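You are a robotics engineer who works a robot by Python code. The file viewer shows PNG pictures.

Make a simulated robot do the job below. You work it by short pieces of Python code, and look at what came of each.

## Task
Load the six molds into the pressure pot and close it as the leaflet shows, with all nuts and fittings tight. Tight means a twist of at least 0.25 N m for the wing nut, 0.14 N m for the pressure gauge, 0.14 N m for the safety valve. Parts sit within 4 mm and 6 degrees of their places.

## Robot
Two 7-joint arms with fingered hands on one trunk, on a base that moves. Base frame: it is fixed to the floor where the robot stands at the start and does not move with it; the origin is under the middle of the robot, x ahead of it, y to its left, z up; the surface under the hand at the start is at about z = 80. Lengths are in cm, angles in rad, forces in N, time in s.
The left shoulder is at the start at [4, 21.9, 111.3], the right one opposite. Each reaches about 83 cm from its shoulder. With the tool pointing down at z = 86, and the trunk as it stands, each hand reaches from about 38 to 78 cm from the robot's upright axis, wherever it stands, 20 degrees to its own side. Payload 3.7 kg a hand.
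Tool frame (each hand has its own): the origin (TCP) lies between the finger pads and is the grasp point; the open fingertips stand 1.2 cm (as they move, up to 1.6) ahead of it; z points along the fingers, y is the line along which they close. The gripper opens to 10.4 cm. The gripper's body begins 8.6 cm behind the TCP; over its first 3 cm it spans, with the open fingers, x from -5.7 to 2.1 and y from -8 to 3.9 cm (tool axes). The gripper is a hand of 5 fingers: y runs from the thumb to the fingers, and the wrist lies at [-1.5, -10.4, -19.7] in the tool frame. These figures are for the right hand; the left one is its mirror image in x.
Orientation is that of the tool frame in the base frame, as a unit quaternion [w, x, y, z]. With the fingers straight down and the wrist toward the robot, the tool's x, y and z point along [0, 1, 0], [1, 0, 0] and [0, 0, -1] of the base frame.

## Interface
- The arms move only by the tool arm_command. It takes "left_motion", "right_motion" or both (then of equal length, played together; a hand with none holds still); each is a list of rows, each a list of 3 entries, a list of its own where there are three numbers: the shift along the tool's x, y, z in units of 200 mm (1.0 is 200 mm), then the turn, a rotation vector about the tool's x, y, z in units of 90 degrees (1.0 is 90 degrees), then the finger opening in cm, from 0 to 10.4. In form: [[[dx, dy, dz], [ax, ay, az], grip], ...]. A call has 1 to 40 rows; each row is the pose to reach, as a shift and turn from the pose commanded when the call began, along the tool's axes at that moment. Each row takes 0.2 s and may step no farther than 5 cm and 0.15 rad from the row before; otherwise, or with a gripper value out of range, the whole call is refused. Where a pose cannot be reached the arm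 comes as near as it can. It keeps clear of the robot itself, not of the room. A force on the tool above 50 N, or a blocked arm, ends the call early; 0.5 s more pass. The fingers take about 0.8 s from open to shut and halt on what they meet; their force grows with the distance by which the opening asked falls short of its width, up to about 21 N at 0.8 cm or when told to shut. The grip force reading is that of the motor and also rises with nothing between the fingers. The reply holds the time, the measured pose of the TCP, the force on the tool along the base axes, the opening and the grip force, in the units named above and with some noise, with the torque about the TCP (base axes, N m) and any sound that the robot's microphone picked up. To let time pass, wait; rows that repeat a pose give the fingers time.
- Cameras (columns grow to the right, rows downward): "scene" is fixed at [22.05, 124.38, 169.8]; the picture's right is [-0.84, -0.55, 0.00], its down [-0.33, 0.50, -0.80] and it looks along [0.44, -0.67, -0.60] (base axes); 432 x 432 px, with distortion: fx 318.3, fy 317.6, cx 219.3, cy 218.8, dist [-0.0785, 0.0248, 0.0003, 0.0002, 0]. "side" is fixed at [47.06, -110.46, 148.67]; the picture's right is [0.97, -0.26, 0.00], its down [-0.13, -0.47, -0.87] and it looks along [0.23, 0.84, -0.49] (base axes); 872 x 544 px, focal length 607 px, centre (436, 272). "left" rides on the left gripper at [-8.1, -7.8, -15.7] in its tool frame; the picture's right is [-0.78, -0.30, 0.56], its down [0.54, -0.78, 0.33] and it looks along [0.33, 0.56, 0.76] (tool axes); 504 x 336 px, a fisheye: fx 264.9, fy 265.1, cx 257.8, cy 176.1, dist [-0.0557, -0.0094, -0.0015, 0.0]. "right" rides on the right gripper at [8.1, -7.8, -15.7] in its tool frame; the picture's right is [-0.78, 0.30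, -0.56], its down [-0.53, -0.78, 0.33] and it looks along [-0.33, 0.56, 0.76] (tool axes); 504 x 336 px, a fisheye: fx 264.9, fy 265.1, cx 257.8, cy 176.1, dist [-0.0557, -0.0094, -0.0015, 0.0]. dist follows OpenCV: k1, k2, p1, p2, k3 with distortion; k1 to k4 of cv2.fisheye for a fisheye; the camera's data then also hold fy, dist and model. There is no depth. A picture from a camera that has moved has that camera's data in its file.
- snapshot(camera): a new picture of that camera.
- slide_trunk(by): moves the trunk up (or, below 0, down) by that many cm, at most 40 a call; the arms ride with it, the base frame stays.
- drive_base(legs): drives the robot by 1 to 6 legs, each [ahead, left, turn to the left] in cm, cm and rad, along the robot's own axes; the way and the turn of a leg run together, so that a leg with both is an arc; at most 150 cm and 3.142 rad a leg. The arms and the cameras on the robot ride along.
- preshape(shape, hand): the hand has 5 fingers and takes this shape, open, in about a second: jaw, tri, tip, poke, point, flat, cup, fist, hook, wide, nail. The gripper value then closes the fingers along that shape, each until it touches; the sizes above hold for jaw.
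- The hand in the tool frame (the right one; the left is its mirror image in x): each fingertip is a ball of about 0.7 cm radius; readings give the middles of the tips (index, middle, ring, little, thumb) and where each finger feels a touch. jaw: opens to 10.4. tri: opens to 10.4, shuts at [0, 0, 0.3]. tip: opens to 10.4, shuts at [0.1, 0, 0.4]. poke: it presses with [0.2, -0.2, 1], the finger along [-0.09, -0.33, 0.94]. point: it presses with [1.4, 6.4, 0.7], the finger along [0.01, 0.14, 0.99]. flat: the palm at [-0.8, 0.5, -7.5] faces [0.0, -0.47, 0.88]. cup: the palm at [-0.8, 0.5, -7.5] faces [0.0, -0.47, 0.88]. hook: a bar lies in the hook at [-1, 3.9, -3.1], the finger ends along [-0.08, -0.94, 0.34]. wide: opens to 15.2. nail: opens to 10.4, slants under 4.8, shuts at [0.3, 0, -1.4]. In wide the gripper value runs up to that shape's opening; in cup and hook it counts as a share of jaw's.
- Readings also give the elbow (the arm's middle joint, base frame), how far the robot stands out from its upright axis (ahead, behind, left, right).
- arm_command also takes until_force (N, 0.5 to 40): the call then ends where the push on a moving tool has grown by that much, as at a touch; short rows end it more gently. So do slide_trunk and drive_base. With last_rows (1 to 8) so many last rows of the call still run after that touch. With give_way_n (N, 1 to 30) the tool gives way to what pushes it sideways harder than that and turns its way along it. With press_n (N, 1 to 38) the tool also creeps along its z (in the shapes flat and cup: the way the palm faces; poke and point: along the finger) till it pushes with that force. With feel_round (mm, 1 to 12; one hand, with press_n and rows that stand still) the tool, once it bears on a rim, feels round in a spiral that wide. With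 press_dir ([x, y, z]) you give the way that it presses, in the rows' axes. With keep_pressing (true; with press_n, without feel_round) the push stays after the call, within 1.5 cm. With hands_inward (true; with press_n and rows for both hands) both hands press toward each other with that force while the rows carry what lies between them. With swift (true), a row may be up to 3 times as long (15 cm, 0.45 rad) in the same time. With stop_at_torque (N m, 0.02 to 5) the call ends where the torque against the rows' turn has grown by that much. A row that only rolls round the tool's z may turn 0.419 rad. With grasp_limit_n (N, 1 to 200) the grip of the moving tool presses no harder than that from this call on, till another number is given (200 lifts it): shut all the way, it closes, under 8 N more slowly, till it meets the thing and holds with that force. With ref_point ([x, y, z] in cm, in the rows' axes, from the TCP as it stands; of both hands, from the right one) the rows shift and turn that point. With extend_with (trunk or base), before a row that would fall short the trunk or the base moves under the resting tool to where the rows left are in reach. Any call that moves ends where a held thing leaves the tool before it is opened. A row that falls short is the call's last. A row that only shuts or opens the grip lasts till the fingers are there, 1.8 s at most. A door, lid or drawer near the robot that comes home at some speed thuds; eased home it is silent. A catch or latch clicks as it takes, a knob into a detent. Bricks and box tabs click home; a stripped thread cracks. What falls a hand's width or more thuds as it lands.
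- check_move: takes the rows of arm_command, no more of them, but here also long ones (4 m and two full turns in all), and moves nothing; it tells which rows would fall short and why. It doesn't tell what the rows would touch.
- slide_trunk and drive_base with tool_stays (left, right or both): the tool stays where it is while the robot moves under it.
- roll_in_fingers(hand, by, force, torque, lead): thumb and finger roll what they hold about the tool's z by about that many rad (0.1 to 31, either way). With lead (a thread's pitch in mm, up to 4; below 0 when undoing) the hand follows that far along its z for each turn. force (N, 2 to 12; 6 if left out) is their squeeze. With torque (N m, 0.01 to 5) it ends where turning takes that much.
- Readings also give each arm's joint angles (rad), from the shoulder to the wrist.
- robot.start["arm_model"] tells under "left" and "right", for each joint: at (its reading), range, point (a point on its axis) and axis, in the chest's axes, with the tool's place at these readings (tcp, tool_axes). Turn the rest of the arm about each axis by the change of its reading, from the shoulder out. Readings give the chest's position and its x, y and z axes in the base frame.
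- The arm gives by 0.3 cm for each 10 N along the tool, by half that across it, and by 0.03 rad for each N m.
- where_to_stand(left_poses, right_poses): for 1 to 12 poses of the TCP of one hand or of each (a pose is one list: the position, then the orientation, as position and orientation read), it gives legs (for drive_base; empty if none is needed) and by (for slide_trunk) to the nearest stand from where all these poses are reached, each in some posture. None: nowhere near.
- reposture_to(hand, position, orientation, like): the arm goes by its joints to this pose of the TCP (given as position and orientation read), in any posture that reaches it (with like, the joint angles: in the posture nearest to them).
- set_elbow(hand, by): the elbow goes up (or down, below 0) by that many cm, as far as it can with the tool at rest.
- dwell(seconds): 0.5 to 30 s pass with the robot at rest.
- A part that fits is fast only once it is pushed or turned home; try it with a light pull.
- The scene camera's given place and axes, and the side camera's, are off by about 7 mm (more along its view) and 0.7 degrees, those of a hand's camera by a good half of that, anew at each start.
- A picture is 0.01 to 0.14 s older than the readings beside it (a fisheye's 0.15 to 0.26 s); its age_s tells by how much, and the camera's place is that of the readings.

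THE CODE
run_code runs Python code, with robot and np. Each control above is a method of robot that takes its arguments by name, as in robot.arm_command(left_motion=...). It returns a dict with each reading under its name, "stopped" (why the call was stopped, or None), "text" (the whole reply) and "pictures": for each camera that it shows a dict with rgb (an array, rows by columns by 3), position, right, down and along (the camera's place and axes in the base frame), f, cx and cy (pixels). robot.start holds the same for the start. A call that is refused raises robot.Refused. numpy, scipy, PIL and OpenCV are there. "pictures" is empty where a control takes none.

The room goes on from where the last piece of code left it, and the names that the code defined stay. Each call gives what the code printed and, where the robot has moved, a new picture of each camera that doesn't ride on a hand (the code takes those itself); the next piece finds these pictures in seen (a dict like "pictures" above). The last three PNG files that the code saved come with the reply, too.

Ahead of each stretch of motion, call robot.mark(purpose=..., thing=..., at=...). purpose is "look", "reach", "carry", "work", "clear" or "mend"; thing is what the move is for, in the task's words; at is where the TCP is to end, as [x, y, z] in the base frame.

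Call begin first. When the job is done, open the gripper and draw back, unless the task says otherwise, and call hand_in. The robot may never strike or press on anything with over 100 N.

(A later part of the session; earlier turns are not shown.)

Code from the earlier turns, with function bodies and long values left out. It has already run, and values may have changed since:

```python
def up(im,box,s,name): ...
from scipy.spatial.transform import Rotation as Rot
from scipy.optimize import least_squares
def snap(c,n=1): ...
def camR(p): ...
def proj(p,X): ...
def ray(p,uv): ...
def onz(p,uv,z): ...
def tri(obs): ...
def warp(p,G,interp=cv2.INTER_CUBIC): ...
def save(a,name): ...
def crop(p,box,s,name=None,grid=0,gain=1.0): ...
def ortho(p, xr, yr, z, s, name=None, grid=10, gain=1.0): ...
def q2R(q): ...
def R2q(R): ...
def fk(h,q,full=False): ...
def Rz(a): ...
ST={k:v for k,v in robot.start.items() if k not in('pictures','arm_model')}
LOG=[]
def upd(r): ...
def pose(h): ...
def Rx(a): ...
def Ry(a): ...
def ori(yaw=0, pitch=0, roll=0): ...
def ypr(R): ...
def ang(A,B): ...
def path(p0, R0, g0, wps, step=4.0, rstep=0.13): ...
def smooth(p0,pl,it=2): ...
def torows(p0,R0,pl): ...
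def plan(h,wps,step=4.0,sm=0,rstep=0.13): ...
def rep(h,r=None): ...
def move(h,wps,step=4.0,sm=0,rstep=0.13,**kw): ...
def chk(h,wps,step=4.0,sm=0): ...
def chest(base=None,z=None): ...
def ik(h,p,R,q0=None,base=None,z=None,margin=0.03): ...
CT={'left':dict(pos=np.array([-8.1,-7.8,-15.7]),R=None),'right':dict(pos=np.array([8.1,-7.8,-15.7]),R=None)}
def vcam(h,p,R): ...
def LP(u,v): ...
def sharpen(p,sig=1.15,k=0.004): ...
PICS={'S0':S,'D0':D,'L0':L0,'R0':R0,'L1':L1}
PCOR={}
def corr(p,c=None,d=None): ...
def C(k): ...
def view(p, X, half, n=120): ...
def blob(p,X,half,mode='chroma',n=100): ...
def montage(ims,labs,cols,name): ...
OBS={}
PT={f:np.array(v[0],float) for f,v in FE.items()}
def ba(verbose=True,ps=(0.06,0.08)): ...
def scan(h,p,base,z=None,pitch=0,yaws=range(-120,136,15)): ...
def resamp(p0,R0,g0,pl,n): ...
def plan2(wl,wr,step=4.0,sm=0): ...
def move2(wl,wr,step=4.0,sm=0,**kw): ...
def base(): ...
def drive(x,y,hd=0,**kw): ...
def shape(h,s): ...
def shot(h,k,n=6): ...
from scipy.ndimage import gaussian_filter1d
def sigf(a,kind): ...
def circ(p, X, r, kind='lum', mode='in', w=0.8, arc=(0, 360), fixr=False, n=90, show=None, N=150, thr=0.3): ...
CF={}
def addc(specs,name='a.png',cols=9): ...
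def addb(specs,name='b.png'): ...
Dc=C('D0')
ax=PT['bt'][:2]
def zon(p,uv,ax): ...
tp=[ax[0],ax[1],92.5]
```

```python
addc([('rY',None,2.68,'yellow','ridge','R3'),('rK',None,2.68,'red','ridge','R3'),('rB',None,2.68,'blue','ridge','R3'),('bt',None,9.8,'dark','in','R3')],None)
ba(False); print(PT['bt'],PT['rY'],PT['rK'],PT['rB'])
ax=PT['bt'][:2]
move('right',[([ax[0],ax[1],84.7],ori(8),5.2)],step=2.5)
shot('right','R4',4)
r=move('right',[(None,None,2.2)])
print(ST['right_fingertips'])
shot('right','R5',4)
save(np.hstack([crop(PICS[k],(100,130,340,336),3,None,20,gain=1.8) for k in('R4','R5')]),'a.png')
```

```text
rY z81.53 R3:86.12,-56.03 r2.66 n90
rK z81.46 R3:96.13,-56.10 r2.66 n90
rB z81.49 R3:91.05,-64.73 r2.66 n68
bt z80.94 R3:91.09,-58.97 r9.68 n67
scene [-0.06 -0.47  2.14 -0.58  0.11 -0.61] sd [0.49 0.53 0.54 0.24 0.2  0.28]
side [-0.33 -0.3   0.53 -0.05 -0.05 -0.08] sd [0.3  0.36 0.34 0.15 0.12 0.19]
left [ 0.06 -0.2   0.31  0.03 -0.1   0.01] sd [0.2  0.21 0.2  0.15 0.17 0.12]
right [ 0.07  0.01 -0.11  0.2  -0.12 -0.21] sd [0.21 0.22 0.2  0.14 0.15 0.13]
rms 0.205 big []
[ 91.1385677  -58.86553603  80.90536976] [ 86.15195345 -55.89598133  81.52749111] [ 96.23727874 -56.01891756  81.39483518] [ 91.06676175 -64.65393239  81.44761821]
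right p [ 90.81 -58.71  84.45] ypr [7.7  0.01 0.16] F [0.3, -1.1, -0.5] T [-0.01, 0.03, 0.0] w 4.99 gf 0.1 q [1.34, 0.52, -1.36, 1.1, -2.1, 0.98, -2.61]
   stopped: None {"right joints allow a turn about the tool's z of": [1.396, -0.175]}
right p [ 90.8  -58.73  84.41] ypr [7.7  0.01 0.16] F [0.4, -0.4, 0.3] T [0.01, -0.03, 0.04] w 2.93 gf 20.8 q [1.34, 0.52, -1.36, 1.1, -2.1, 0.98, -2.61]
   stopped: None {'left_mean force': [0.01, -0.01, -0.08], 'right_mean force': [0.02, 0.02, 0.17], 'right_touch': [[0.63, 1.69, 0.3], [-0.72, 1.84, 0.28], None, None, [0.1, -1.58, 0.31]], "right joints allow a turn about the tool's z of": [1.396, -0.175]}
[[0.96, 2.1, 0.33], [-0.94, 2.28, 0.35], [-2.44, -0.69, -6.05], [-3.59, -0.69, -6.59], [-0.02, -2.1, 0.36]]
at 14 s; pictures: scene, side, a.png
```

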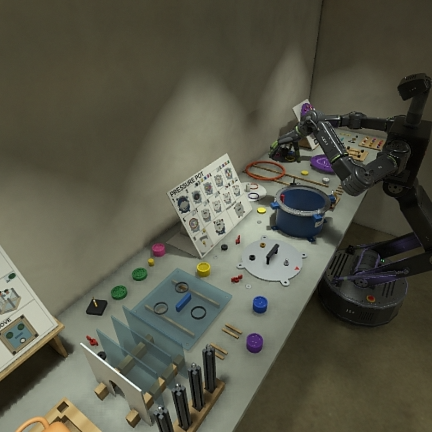

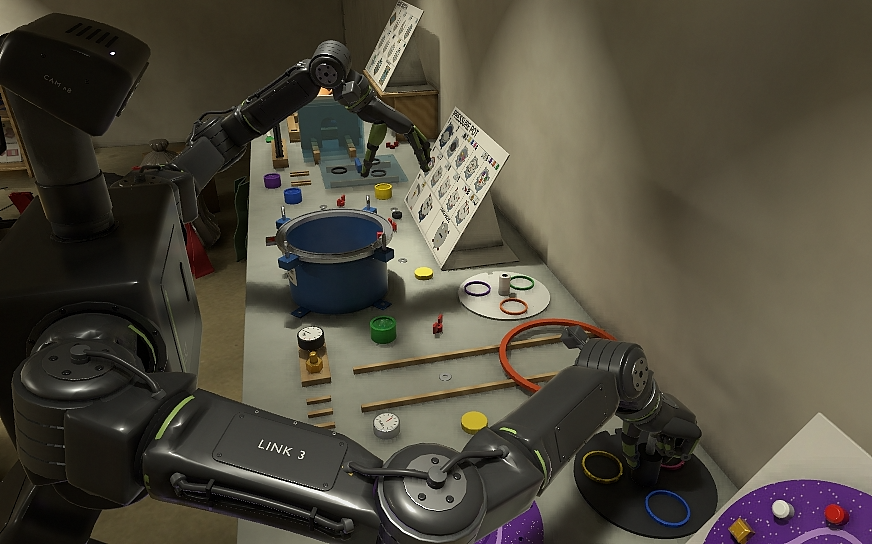

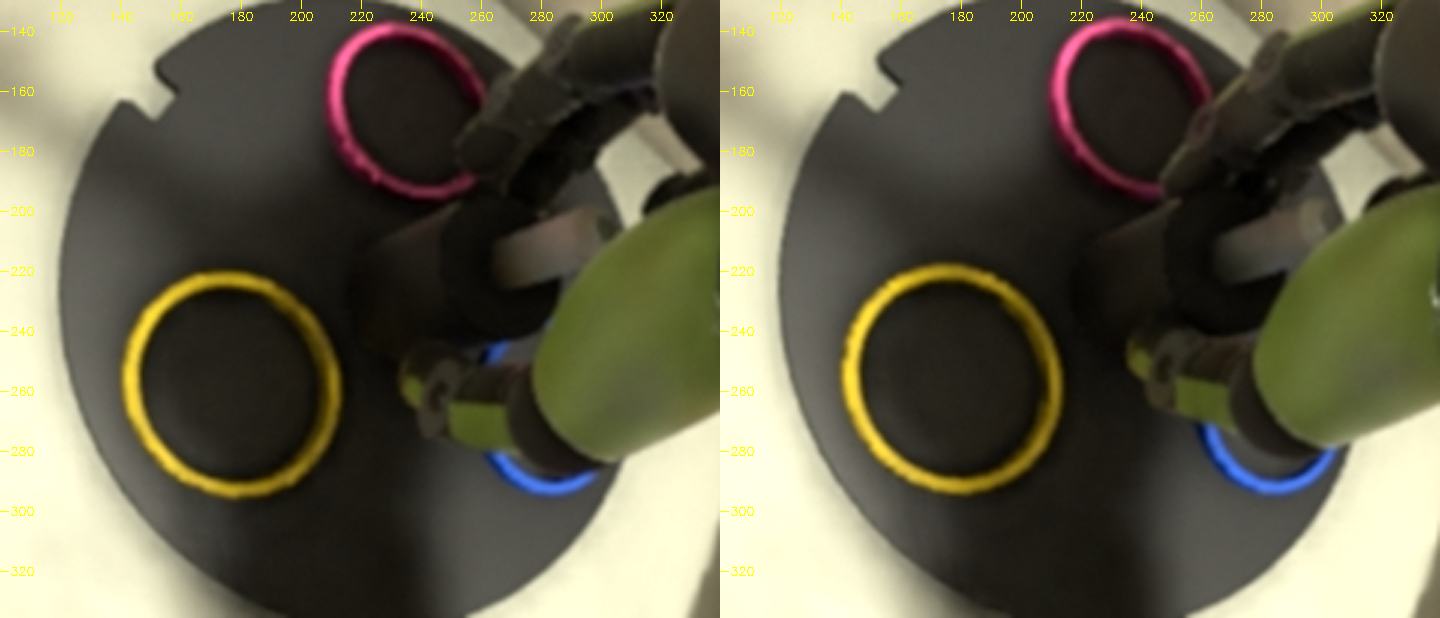

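```python
PICS['R0']['st']=robot.start; PICS['L0']['st']=robot.start; PICS['L1']['st']=LOG[0]
for k,p in PICS.items():
    h=p['name']
    if h in('left','right'):
        st=p['st']; pp=np.array(st[h+'_position']); R=q2R(st[h+'_orientation'])
        Rc=camR(p).T@CT[h]['R']; pc=np.array(p['position'])-Rc@CT[h]['pos']
        print(k,np.round(pc-pp,2),np.round(np.degrees(Rot.from_matrix(Rc@R.T).as_rotvec()),2),'pcor',np.round(PCOR.get(k,np.zeros(6)),2))
ims=[ortho(C(k),(39,75),(-12,24),95,16,None,5) for k in('L0','R0','D0','L3','R1','L2')]
montage(ims,['L0','R0','D0','L3','R1','L2'],3,'a.png')
```

```text
L0 [-0.06  0.22 -0.06] [ 0. -0. -0.] pcor [-0.01 -0.02  0.01 -0.    0.02  0.06]
R0 [-0.05  0.14 -0.  ] [-0. -0. -0.] pcor [-0.01  0.01 -0.01  0.01  0.03 -0.01]
L1 [-0.05 -0.14 -0.01] [-0.11 -0.2  -0.03] pcor [-0.06  0.01  0.03  0.01  0.07 -0.01]
L2 [ 0.05  0.1  -0.14] [-0.2  -0.15  0.02] pcor [ 0.04  0.01 -0.02  0.01 -0.07 -0.02]
R1 [-0.14  0.27  0.  ] [ 0.08 -0.08 -0.11] pcor [ 0.01 -0.01  0.01 -0.   -0.03 -0.01]
L3 [-0.03 -0.01  0.09] [-0.15 -0.18  0.02] pcor [ 0.02 -0.01 -0.01 -0.02 -0.03 -0.02]
R2 [-0.05  0.17 -0.04] [ 0.09  0.08 -0.04] pcor [ 0.06  0.03  0.02  0.02 -0.05  0.04]
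R3 [-0.02  0.06  0.01] [-0.07  0.1  -0.11] pcor [-0.06 -0.04 -0.02 -0.02  0.04 -0.04]
R4 [0.12 0.01 0.04] [ 0.04 -0.08 -0.01] pcor [0. 0. 0. 0. 0. 0.]
R5 [0.12 0.01 0.04] [ 0.04 -0.09 -0.01] pcor [0. 0. 0. 0. 0. 0.]
at 14 s; pictures: a.png
```

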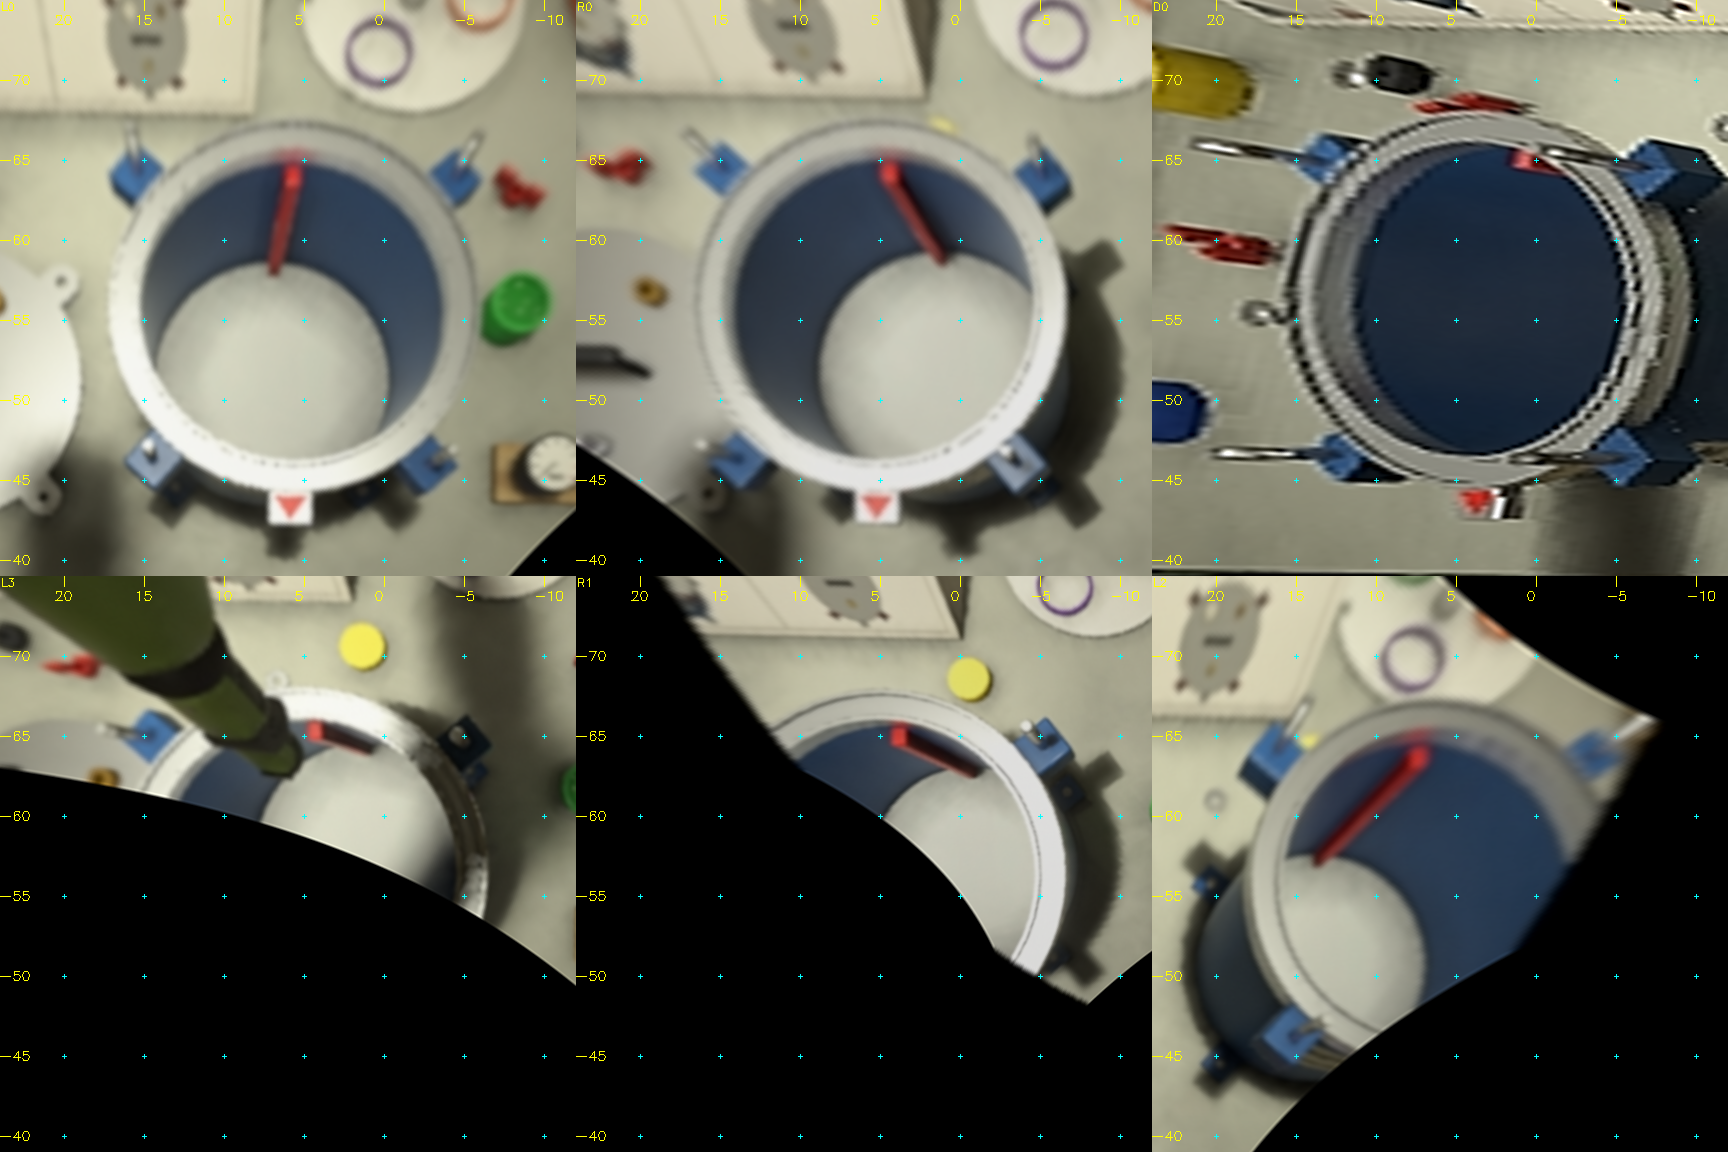

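```python
def mcirc(X,r,specs,fixz=False,fixr=False,fixc=False,name=None,cols=6,N=220,it=2):
    X=np.array(X,float)
    for i in range(it):
        obs=[];ims=[];labs=[]
        for k,kind,mode,o in specs:
            p=C(k) if isinstance(k,str) else k
            d=circ(p,X,r,kind,mode,**{'N':N,'fixr':True,**o})
            if d is None: continue
            obs.append((p,ray(p,proj(p,np.c_[d['E'],np.full(len(d['E']),X[2])])))); ims.append(d['im']); labs.append(k if isinstance(k,str) else '')
        def f(v,split=False):
            z=X[2] if fixz else v[2]; rr=r if fixr else v[3]; c=X[:2] if fixc else v[:2]
            out=[np.linalg.norm(p['position'][:2]+dd[:,:2]*((z-p['position'][2])/dd[:,2:])-c,axis=1)-rr for p,dd in obs]
            return out if split else np.concatenate(out)
        s=least_squares(f,np.r_[X,r],loss='soft_l1',f_scale=0.05); s=least_squares(f,s.x,loss='cauchy',f_scale=0.06)
        es=f(s.x,True); v=s.x
        X=np.array([*(X[:2] if fixc else v[:2]),X[2] if fixz else v[2]]); r=r if fixr else v[3]
    print(np.round(X,2),'r %.2f'%r,[(l,len(e),round(float(np.median(e)),2),round(float(np.median(np.abs(e))),2)) for l,e in zip(labs,es)])
    if name: montage(ims,labs,cols,name)
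    return X,r,ims
# angles: 0 = +x, 90 = +y
fl=mcirc([56.1,5.4,81.3],10.05,[('L0','lum','in',dict(arc=(-90,90))),('R0','lum','in',dict(arc=(-40,130))),('L3','lum','in',dict(arc=(30,100))),('R1','lum','in',dict(arc=(10,60))),('L2','lum','in',dict(arc=(-100,-5)))])
ot=mcirc([56.1,5.4,95.4],11.5,[('L0','lum','in',dict(arc=(100,260),w=.6)),('R0','lum','in',dict(arc=(130,300),w=.6)),('R1','lum','in',dict(arc=(-120,0),w=.6)),('L2','lum','in',dict(arc=(70,140),w=.6))])
inn=mcirc([56.1,5.4,93.5],10.05,[('L0','blue','in',dict(arc=(-80,80),w=.6)),('R0','blue','in',dict(arc=(-30,120),w=.6)),('D0','blue','in',dict(arc=(20,150),w=.8)),('L2','blue','in',dict(arc=(-70,0),w=.6)),('S0','blue','in',dict(arc=(-140,-10),w=1.0))])
montage(fl[2]+ot[2]+inn[2],['']*20,7,'a.png')
crop(PICS['R1'],(0,60,130,200),7,'b.png',10)
```

```text
[56.51  5.51 81.85] r 9.90 [('L0', 43, 0.01, 0.02), ('R0', 41, -0.0, 0.03), ('L3', 11, -0.03, 0.03), ('R1', 12, 0.02, 0.02), ('L2', 23, -0.03, 0.04)]
[55.8   5.1  96.74] r 12.08 [('L0', 23, 0.02, 0.07), ('R0', 29, -0.02, 0.07), ('R1', 21, -0.0, 0.09), ('L2', 12, -0.02, 0.04)]
[56.41  5.51 93.31] r 9.76 [('L0', 39, 0.01, 0.04), ('R0', 36, -0.03, 0.07), ('D0', 32, 0.06, 0.08), ('L2', 17, -0.2, 0.21), ('S0', 32, 0.11, 0.22)]
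at 14 s; pictures: a.png, b.png
```

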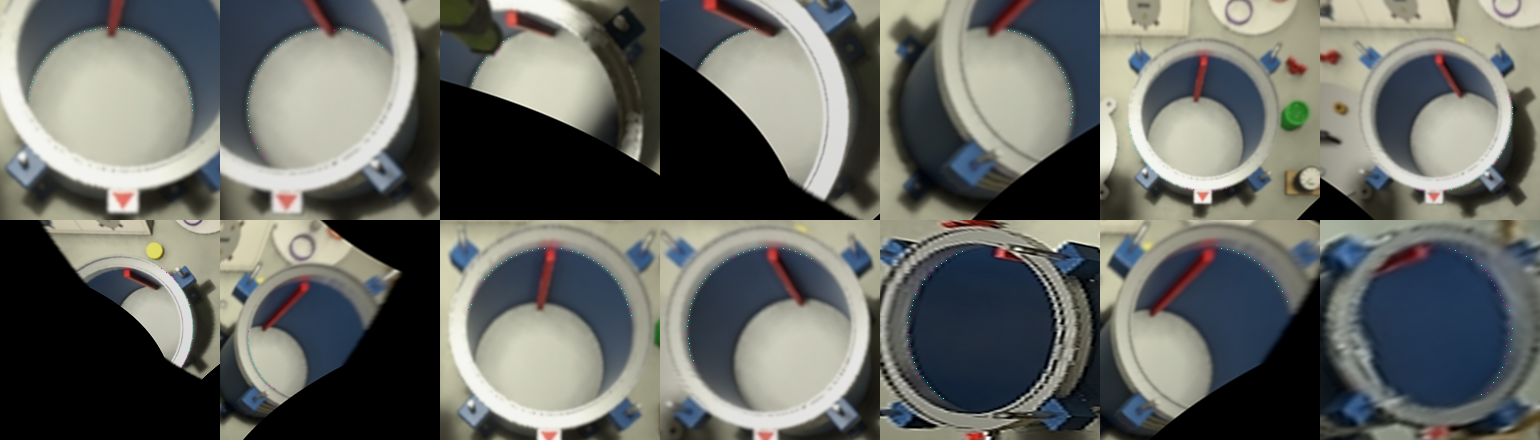

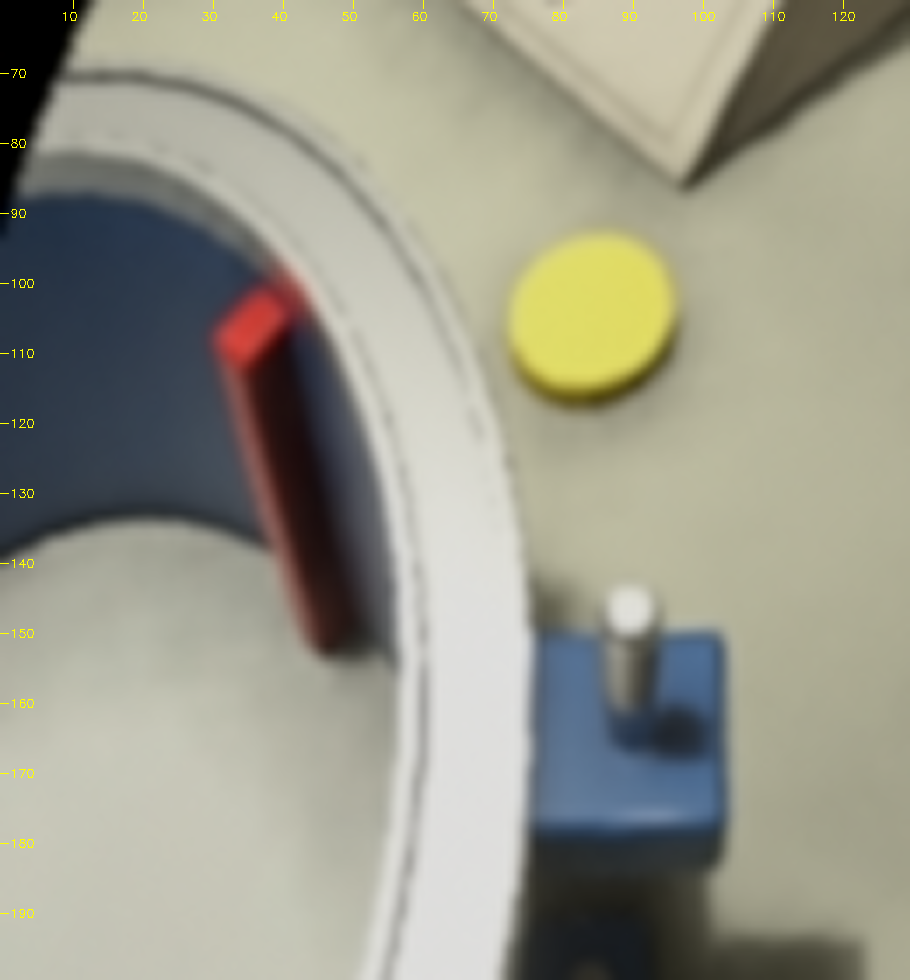

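```python
Sc,Dc=C('S0'),C('D0')
TZ=80.6
b=onz(Sc,(210,389),TZ+1.5); print('post1',b,zon(Sc,(209,346),b))
b=onz(Sc,(197,408),TZ+1.5); print('post2',b,zon(Sc,(195,365),b))
print('glass',onz(Sc,(186,378),TZ+1),zon(Sc,(183,347),onz(Sc,(186,378),TZ+1)))
print('stud BR',tri([(C('R1'),(89.5,146.7)),(C('L0'),(396,64.5)),(C('R0'),(150.7,106.5))]))
print('rib top',tri([(C('R1'),(36.3,106.3)),(C('L0'),(355.5,104.5)),(C('R0'),(110.3,88.3)),(C('L2'),(433,29.5)),(C('L3'),(297,283))]))
def track(h,wps,base_,z=None,q0=None,verbose=True):
    q=np.array(ST[h+'_joint angles'] if q0 is None else q0); res=[]
    p0,R0=np.array(wps[0][0],float),wps[0][1]
    q,e,el,wr=ik(h,p0,R0,q,base_,z); res.append((q,e,el,wr))
    for w in wps[1:]:
        for p,R,g in path(p0,R0,0,[(w[0],w[1],0)],8,0.3):
            q,e,el,wr=ik(h,p,R,q,base_,z)
        p0,R0=np.array(w[0],float),w[1]; res.append((q,e,el,wr))
    if verbose:
        for w,(q,e,el,wr) in zip(wps,res): print('  ',h[0],np.round(w[0],1).tolist(),ypr(w[1]).round().tolist(),'err %.1f'%e,np.round(q,2).tolist(),'el',np.round(el).tolist())
    return res
for bs,z in [((22,43,0),111),((22,43,0),118),((20,36,0),111)]:
    print(bs,z)
    track('right',[([bs[0]+60,bs[1]-19,100],ori(8)),([56.5,5.5,105],ori(-82)),([56.5,5.5,85.5],ori(-82)),([56.5,5.5,102],ori(-60)),([75.4,54.3,95],ori(20)),([75.4,54.3,83.5],ori(20)),([59.4,10.6,103],ori(-30)),([59.4,10.6,85],ori(-30))],bs,z)
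    track('left',[([bs[0]+46,bs[1]+40,108],ori(0)),([49.8,57.7,83.5],ori(-40)),([50.6,5.5,103],ori(-80)),([50.6,5.5,85],ori(-80)),([50.6,5.5,103],ori(-80)),([95.5,56,95],ori(10)),([95.5,56,83.5],ori(10))],bs,z)
```

```text
post1 [47.99985819 90.3727587  82.1       ] [ 47.70418038  90.15028393 103.10302343]
post2 [48.05347105 96.30297155 82.1       ] [ 47.50050939  95.80375152 103.56859734]
glass [55.50805925 91.24735302 81.6       ] [55.19439694 90.9316747  97.17410295]
stud BR (array([64.87362247, -4.85397419, 96.7279579 ]), [array([0.7, 2.6]), array([-0.2, -0.1]), array([-0.3, -0.9])])
rib top (array([65.8374762 ,  5.34095588, 92.58101416]), [array([0. , 0.4]), array([-0.6, -0. ]), array([-0.1, -0.3]), array([-0.2, -0.2]), array([1.3, 0.2])])
(22, 43, 0) 111
   r [82, 24, 100] [8.0, -0.0, 0.0] err 0.0 [1.57, 0.71, -1.29, 1.53, -1.98, 1.34, -2.48] el [51.0, 2.0, 112.0]
   r [56.5, 5.5, 105.0] [-82.0, -0.0, 0.0] err 0.0 [2.67, 1.09, -2.34, 2.2, -1.55, 1.98, -0.9] el [34.0, -6.0, 125.0]
   r [56.5, 5.5, 85.5] [-82.0, -0.0, 0.0] err 0.0 [2.19, 1.08, -2.54, 2.29, -1.98, 1.63, -0.54] el [40.0, -6.0, 119.0]
   r [56.5, 5.5, 102.0] [-60.0, -0.0, 0.0] err 0.0 [2.69, 1.29, -2.35, 2.35, -1.77, 1.86, -1.25] el [32.0, -9.0, 120.0]
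   r [75.4, 54.3, 95.0] [20.0, -0.0, 0.0] err 0.0 [1.93, 0.01, -1.94, 1.4, -1.75, 0.97, -1.96] el [56.0, 23.0, 122.0]
   r [75.4, 54.3, 83.5] [20.0, -0.0, 0.0] err 0.0 [1.74, -0.04, -2.07, 1.37, -1.99, 0.85, -1.78] el [57.0, 24.0, 115.0]
   r [59.4, 10.6, 103.0] [-30.0, -0.0, 0.0] err 0.0 [2.55, 1.29, -2.15, 2.35, -1.78, 1.62, -1.67] el [32.0, -9.0, 119.0]
   r [59.4, 10.6, 85.0] [-30.0, -0.0, 0.0] err 0.0 [2.09, 1.29, -2.43, 2.42, -2.41, 1.33, -1.33] el [35.0, -9.0, 115.0]
   l [68, 83, 108] [-0.0, -0.0, 0.0] err 0.0 [1.51, 1.31, -0.93, 1.81, 1.4, -1.56, 0.44] el [35.0, 95.0, 112.0]
   l [49.8, 57.7, 83.5] [-40.0, -0.0, 0.0] err 4.2 [0.93, 1.19, -1.3, 2.48, 0.88, -1.01, 0.64] el [37.0, 94.0, 103.0]
   l [50.6, 5.5, 103.0] [-80.0, -0.0, 0.0] err 5.2 [1.98, -0.37, -1.57, 1.33, 1.73, -0.82, 0.4] el [52.0, 52.0, 122.0]
   l [50.6, 5.5, 85.0] [-80.0, -0.0, 0.0] err 5.3 [1.28, -0.37, -1.57, 1.36, 1.03, -0.92, 0.41] el [53.0, 52.0, 103.0]
   l [50.6, 5.5, 103.0] [-80.0, -0.0, 0.0] err 5.2 [1.98, -0.37, -1.57, 1.33, 1.73, -0.82, 0.4] el [52.0, 52.0, 122.0]
   l [95.5, 56.0, 95.0] [10.0, -0.0, 0.0] err 0.0 [1.71, 0.08, -1.9, 0.52, 1.51, -1.02, 0.7] el [57.0, 66.0, 115.0]
   l [95.5, 56.0, 83.5] [10.0, -0.0, 0.0] err 0.0 [1.51, 0.04, -1.94, 0.44, 1.46, -0.84, 0.76] el [57.0, 64.0, 109.0]
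(22, 43, 0) 118
   r [82, 24, 100] [8.0, -0.0, 0.0] err 0.0 [1.44, 0.73, -1.33, 1.57, -2.08, 1.22, -2.43] el [51.0, 1.0, 115.0]
   r [56.5, 5.5, 105.0] [-82.0, -0.0, 0.0] err 0.0 [2.33, 1.2, -2.17, 2.28, -1.74, 1.98, -0.79] el [36.0, -8.0, 126.0]
   r [56.5, 5.5, 85.5] [-82.0, -0.0, 0.0] err 0.0 [1.83, 1.08, -2.39, 2.21, -2.17, 1.6, -0.47] el [42.0, -6.0, 121.0]
   r [56.5, 5.5, 102.0] [-60.0, -0.0, 0.0] err 0.0 [2.31, 1.37, -2.21, 2.41, -2.0, 1.82, -1.16] el [32.0, -10.0, 122.0]
   r [75.4, 54.3, 95.0] [20.0, -0.0, 0.0] err 0.0 [1.75, 0.01, -1.92, 1.4, -1.97, 0.97, -1.88] el [57.0, 23.0, 123.0]
   r [75.4, 54.3, 83.5] [20.0, -0.0, 0.0] err 0.0 [1.53, -0.05, -2.04, 1.28, -2.18, 0.85, -1.77] el [57.0, 24.0, 116.0]
   r [59.4, 10.6, 103.0] [-30.0, -0.0, 0.0] err 0.0 [2.2, 1.37, -2.05, 2.43, -2.02, 1.57, -1.59] el [33.0, -10.0, 122.0]
   r [59.4, 10.6, 85.0] [-30.0, -0.0, 0.0] err 0.0 [1.72, 1.24, -2.31, 2.32, -2.65, 1.27, -1.2] el [38.0, -8.0, 118.0]
   l [68, 83, 108] [-0.0, -0.0, 0.0] err 0.0 [1.36, 1.41, -1.01, 1.91, 1.36, -1.34, 0.48] el [32.0, 96.0, 118.0]
   l [49.8, 57.7, 83.5] [-40.0, -0.0, 0.0] err 1.0 [0.71, 1.17, -1.41, 2.48, 0.43, -0.94, 0.79] el [35.0, 93.0, 108.0]
   l [50.6, 5.5, 103.0] [-80.0, -0.0, 0.0] err 5.4 [1.71, -0.37, -1.57, 1.38, 1.43, -0.85, 0.46] el [54.0, 52.0, 122.0]
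   l [50.6, 5.5, 85.0] [-80.0, -0.0, 0.0] err 5.2 [1.04, -0.37, -1.57, 1.28, 0.85, -0.9, 0.31] el [51.0, 52.0, 103.0]
   l [50.6, 5.5, 103.0] [-80.0, -0.0, 0.0] err 5.4 [1.71, -0.37, -1.57, 1.38, 1.43, -0.85, 0.46] el [54.0, 52.0, 122.0]
   l [95.5, 56.0, 95.0] [10.0, -0.0, 0.0] err 0.0 [1.55, 0.09, -1.7, 0.52, 1.25, -0.97, 0.75] el [58.0, 66.0, 117.0]
   l [95.5, 56.0, 83.5] [10.0, -0.0, 0.0] err 0.5 [1.33, -0.09, -1.68, 0.13, 1.27, -0.74, 0.59] el [56.0, 60.0, 110.0]
(20, 36, 0) 111
   r [80, 17, 100] [8.0, -0.0, 0.0] err 0.0 [1.57, 0.71, -1.29, 1.53, -1.98, 1.34, -2.48] el [49.0, -5.0, 112.0]
   r [56.5, 5.5, 105.0] [-82.0, -0.0, 0.0] err 0.0 [2.45, 0.88, -2.11, 2.14, -1.43, 1.98, -0.69] el [38.0, -9.0, 127.0]
   r [56.5, 5.5, 85.5] [-82.0, -0.0, 0.0] err 0.0 [2.01, 0.84, -2.32, 2.24, -1.84, 1.67, -0.37] el [45.0, -9.0, 119.0]
   r [56.5, 5.5, 102.0] [-60.0, -0.0, 0.0] err 0.0 [2.44, 1.02, -2.13, 2.31, -1.64, 1.83, -0.99] el [36.0, -12.0, 124.0]
   r [75.4, 54.3, 95.0] [20.0, -0.0, 0.0] err 0.0 [1.82, -0.22, -1.84, 1.02, -1.74, 1.04, -2.11] el [53.0, 23.0, 118.0]
   r [75.4, 54.3, 83.5] [20.0, -0.0, 0.0] err 0.0 [1.62, -0.26, -1.98, 0.99, -1.9, 0.89, -1.99] el [54.0, 24.0, 112.0]
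   r [59.4, 10.6, 103.0] [-30.0, -0.0, 0.0] err 0.0 [2.39, 1.02, -2.02, 2.31, -1.73, 1.6, -1.42] el [37.0, -12.0, 124.0]
   r [59.4, 10.6, 85.0] [-30.0, -0.0, 0.0] err 0.0 [1.94, 0.97, -2.27, 2.38, -2.33, 1.42, -1.07] el [42.0, -11.0, 117.0]
   l [66, 76, 108] [-0.0, -0.0, 0.0] err 0.0 [1.51, 1.31, -0.93, 1.81, 1.4, -1.56, 0.44] el [33.0, 88.0, 112.0]
   l [49.8, 57.7, 83.5] [-40.0, -0.0, 0.0] err 1.4 [0.97, 1.51, -1.34, 2.48, 1.02, -0.76, 0.42] el [27.0, 89.0, 109.0]
   l [50.6, 5.5, 103.0] [-80.0, -0.0, 0.0] err 0.0 [1.73, -0.37, -1.32, 1.31, 1.47, -1.17, 0.33] el [52.0, 45.0, 116.0]
   l [50.6, 5.5, 85.0] [-80.0, -0.0, 0.0] err 0.0 [1.42, -0.35, -1.65, 1.36, 1.2, -0.91, 0.41] el [53.0, 45.0, 107.0]
   l [50.6, 5.5, 103.0] [-80.0, -0.0, 0.0] err 0.0 [1.73, -0.37, -1.33, 1.31, 1.47, -1.17, 0.33] el [52.0, 45.0, 116.0]
   l [95.5, 56.0, 95.0] [10.0, -0.0, 0.0] err 0.2 [1.62, 0.03, -1.42, 0.14, 1.23, -1.02, 0.34] el [56.0, 57.0, 113.0]
   l [95.5, 56.0, 83.5] [10.0, -0.0, 0.0] err 0.5 [1.43, 0.03, -1.44, 0.13, 1.2, -0.83, 0.38] el [55.0, 57.0, 107.0]
at 14 s; pictures: none, as the robot has not moved
```

```python
def tcp(k):
    p=PICS[k] if isinstance(k,str) else k; h=p['name']; Rc=camR(p).T@CT[h]['R']; return np.array(p['position'])-Rc@CT[h]['pos'],Rc
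addc([('rY',None,2.68,'yellow','ridge','R4'),('rK',None,2.68,'red','ridge','R4',dict(arc=(30,250))),('bt',None,9.8,'dark','in','R4')],None)
p,R=pose('right'); b=base()
wps=[([p[0],p[1],90],None,None,2.5),([80,-60,100],ori(-20),None),([b[0]+36.5,b[1]-30.5,104],ori(-81.5),None)]
chk('right',wps,sm=2)
robot.mark(purpose='carry',thing='lower (black) tray',at=[56.45,5.5,85.5])
move('right',wps,step=3.5,sm=2,rstep=0.11)
shot('right','R6',4); shot('side','D4',4)
crop(PICS['R6'],(0,0,504,336),2,'a.png',20,gain=1.3)
```

```text
rY z81.53 R4:86.20,-55.87 r2.64 n90
rK z81.39 R4:96.23,-56.03 r2.65 n55
bt z80.91 R4:91.16,-58.82 r9.64 n57
16 rows: every row is in reach
right fingertips at the last pose, as now bent (base frame): [[60.9, -72.9, 103.7], [59.2, -73.4, 103.7], [57.2, -70.6, 110.0], [56.1, -70.8, 110.6], [59.4, -68.9, 103.7]]
right p [ 60.01 -70.93 104.18] ypr [-81.51   0.13   0.22] F [0.1, 0.0, -2.2] T [0.02, 0.04, 0.02] w 2.82 gf 16.8 q [2.37, 0.92, -2.04, 2.16, -1.48, 2.02, -0.68]
   stopped: None {'right_touch': [[0.72, 1.71, 0.39], [-0.75, 1.75, 0.38], None, None, [-0.04, -1.66, 0.29]], "right joints allow a turn about the tool's z of": [4.014, -1.92]}
at 18 s; pictures: scene, side, a.png
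```

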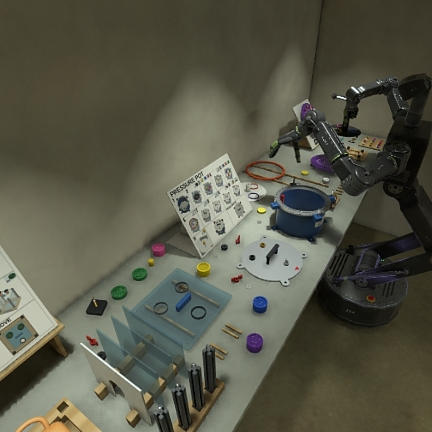

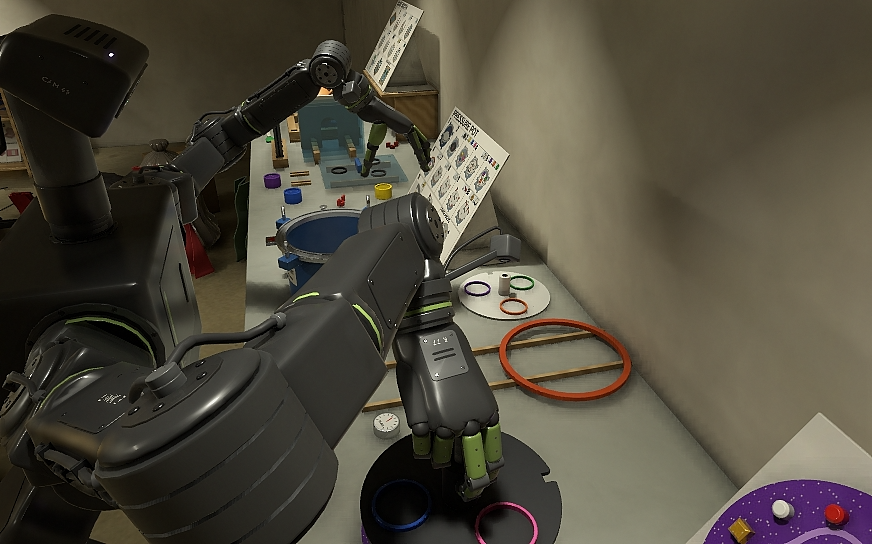

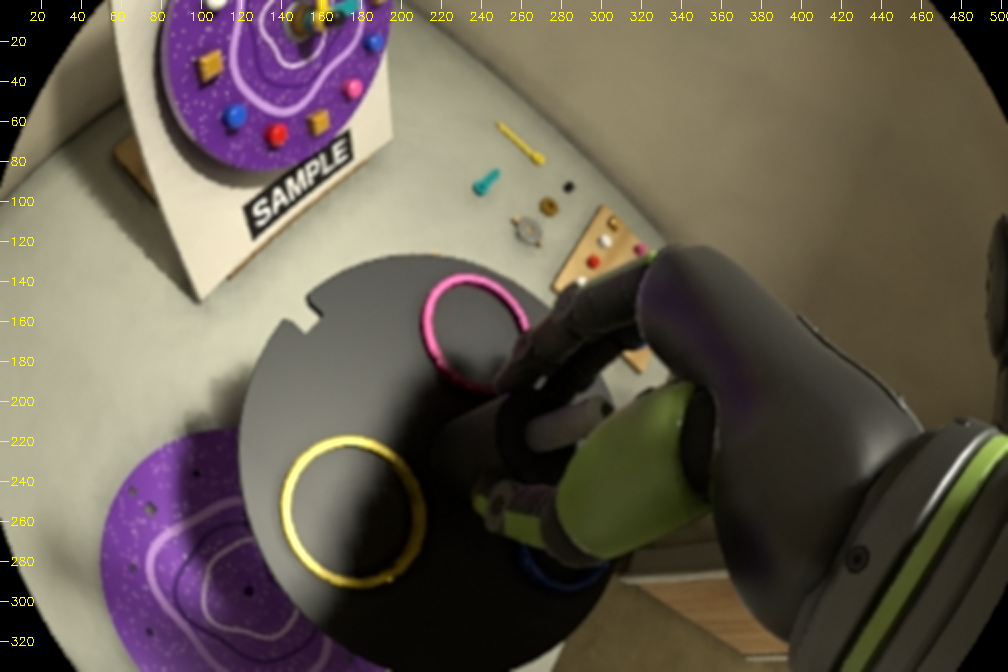

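```python
b=base(); p,R=pose('right'); rel=Rz(-np.degrees(b[2]))@(p-[b[0],b[1],0]); print(rel)
r=drive(56.45-rel[0],5.5-rel[1],-0.7)
shot('right','R7'); shot('left','L4'); shot('side','D5',4); shot('scene','S1',6)
crop(PICS['R7'],(0,0,504,336),2,'a.png',20,gain=1.3); crop(PICS['L4'],(0,0,504,336),2,'b.png',20)
```

```text
[ 36.73755141 -31.14736131 104.18      ]
base [20.05, 34.2, 0.002] chest [20.46, 34.51, 111.12]
left p [ 66.48  74.08 108.07] ypr [-0.16  0.32  0.  ] F [0.0, 0.8, 0.2] T [0.02, 0.01, 0.03] w 10.39 gf 0.2 q [1.51, 1.32, -0.93, 1.83, 1.4, -1.56, 0.46]
right p [ 57.12   3.46 104.19] ypr [-82.2    0.13   0.22] F [-0.7, -0.5, -1.9] T [0.04, 0.01, -0.01] w 2.86 gf 16.2 q [2.37, 0.92, -2.04, 2.16, -1.48, 2.02, -0.68]
   stopped: None {'right_touch': [[0.69, 1.64, 0.36], [-0.72, 1.86, 0.35], None, None, [0.03, -1.73, 0.31]]}
at 22 s; pictures: scene, side, a.png, b.png
```

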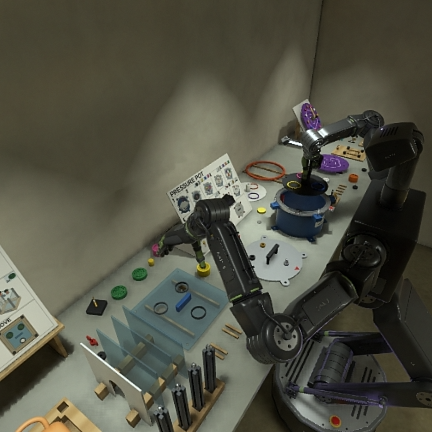

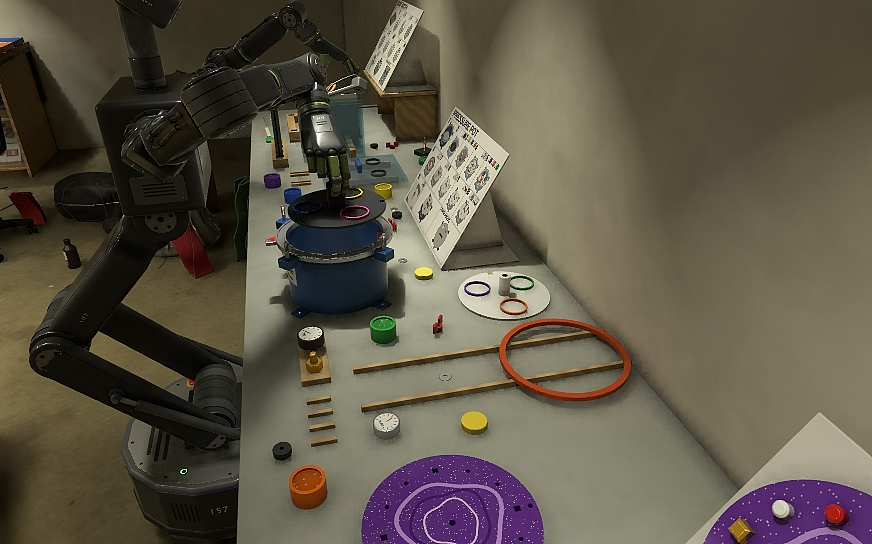

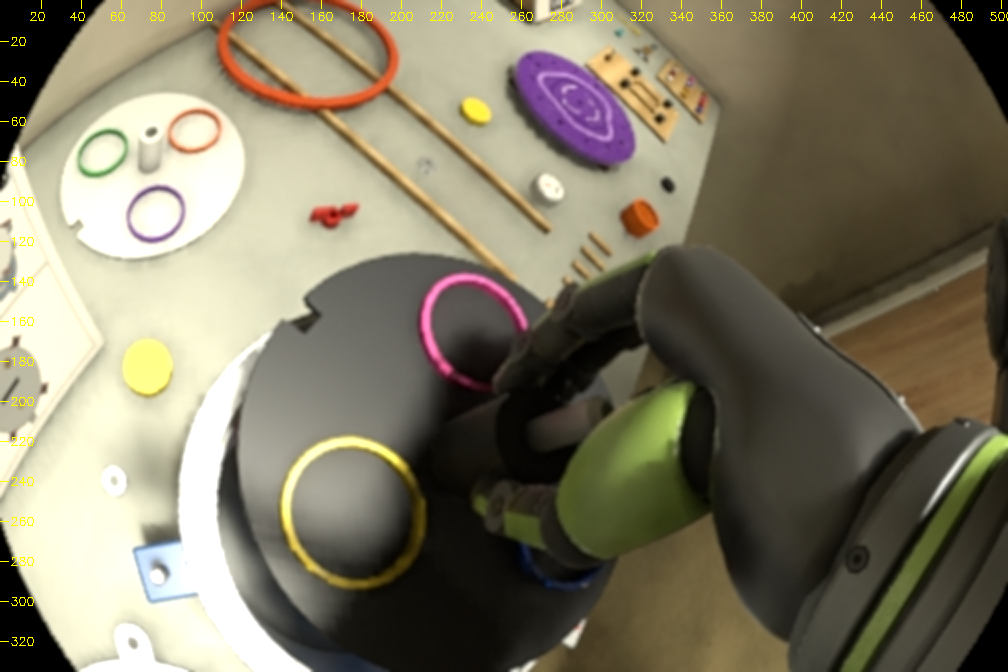

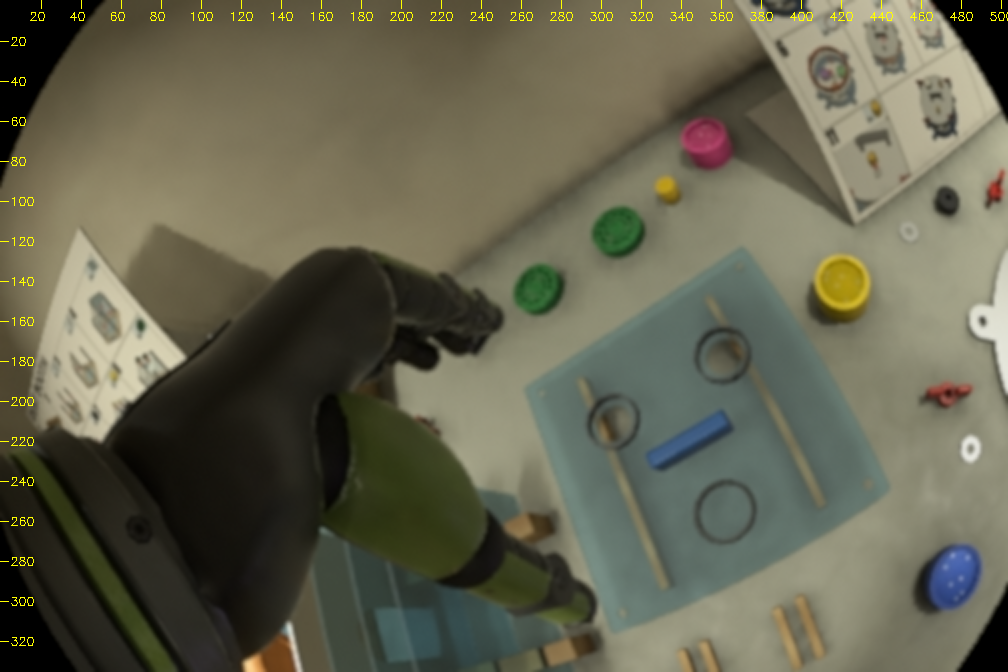

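```python
addc([('rP',None,2.66,'purple','ridge','R7'),('rO',None,2.66,'red','ridge','R7'),('rG',None,2.66,'green','ridge','R7'),('wt',None,9.8,'lum','in','R7')],None)
addb([('yd1',None,3.6,'chroma','R7'),('yd2',None,3.6,'chroma','R7'),('orange',[45.2,-49,82.4],4.6,'chroma','R7 D0'),('knob',None,3,'dark','L4'),('yellow',None,4.6,'chroma','L4'),('blue',None,4.6,'chroma','L4'),
('pink',[96,56,82.4],4.6,'chroma','L4 S0'),('cap',[95,62,81.6],2.4,'chroma','L4 S0'),
('sBL',[66.3,15.4,96.8],0.9,'bright',''),('h1',[65.7,24.0,81.3],1.0,'dark','R7 L2'),('h4',[65.9,43.6,81.3],1.0,'dark','L4'),('w1',[71.8,14.5,80.8],1.8,'bright','R7'),('w3',[57.3,52,80.8],1.8,'bright','L4'),('w4',[76,45.3,80.8],1.8,'bright','L4 L1')])
ba(ps=(0.08,0.1))
print({k:np.round(v,2).tolist() for k,v in PCOR.items()})
```

```text
rP z81.44 R7:84.59,-4.12 r2.64 n90
rO z81.46 R7:89.44,-12.85 r2.63 n90
rG z81.48 R7:94.53,-4.27 r2.63 n90
wt z81.04 R7:89.56,-7.10 r9.68 n87
scene [ 0.34 -0.63  1.77 -0.5   0.17 -0.58] sd [0.44 0.51 0.42 0.22 0.18 0.21]
side [-0.32 -0.21  0.35 -0.05  0.06 -0.11] sd [0.26 0.32 0.27 0.13 0.11 0.16]
left [ 0.11 -0.1   0.1   0.13 -0.16  0.04] sd [0.16 0.16 0.16 0.14 0.14 0.11]
right [ 0.13  0.24 -0.29  0.2  -0.06 -0.17] sd [0.15 0.15 0.16 0.12 0.13 0.13]
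rms 0.196 big []
yd1 [75.11, 5.8, 81.24]; yd2 [71.18, -42.39, 81.19]; green [61.93, -15.05, 82.54]; orange [44.99, -49.33, 82.3]; blue [49.48, 57.55, 82.52]; purple [44.26, 71.44, 82.45]; yellow [75.27, 54.09, 82.43]; cap [95.44, 61.55, 81.86]; rP [84.57, -3.84, 81.44]; rO [89.46, -12.59, 81.45]; rG [94.6, -3.99, 81.48]; w1 [72.12, 14.13, 80.63]; w2 [69.92, -29.63, 80.73]; knob [75.92, 38.33, 81.32]; pB [62.89, 38.26, 81.94]; pY [62.76, 29.28, 82.11]; tri [45.63, 34.01, 81.49]; rY [85.93, -56.02, 81.53]; TL [95.07, 48.42, 107.06]; TR [94.43, 6.54, 107.08]; BL [80.06, 48.5, 81.24]; BR [79.73, 6.88, 81.12]; rK [96.01, -56.16, 81.41]; rB [90.84, -64.79, 81.47]; wt [89.58, -6.82, 81.03]; bt [90.92, -58.99, 80.91]; h1 [64.79, 23.57, 81.41]; pink [97.46, 54.7, 82.17]; w4 [76.13, 44.32, 80.99]
{'L0': [-0.01, -0.01, -0.03, 0.01, 0.02, 0.05], 'L1': [-0.23, 0.04, 0.05, 0.03, 0.1, -0.04], 'R0': [0.01, 0.02, -0.02, 0.02, 0.01, 0.01], 'L2': [0.04, 0.03, -0.02, 0.07, -0.05, -0.02], 'L3': [0.04, -0.02, -0.0, -0.02, -0.05, -0.05], 'R1': [0.0, -0.0, 0.04, 0.02, -0.02, 0.0], 'R2': [0.06, 0.03, 0.06, 0.01, -0.07, 0.04], 'R3': [-0.07, -0.06, -0.01, -0.02, 0.03, -0.06], 'L4': [0.02, -0.07, 0.02, -0.08, -0.02, 0.07], 'R4': [-0.0, 0.01, -0.03, -0.0, 0.01, 0.01], 'R7': [0.0, 0.01, -0.04, -0.0, 0.03, -0.02]}
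at 22 s; pictures: b.png
```

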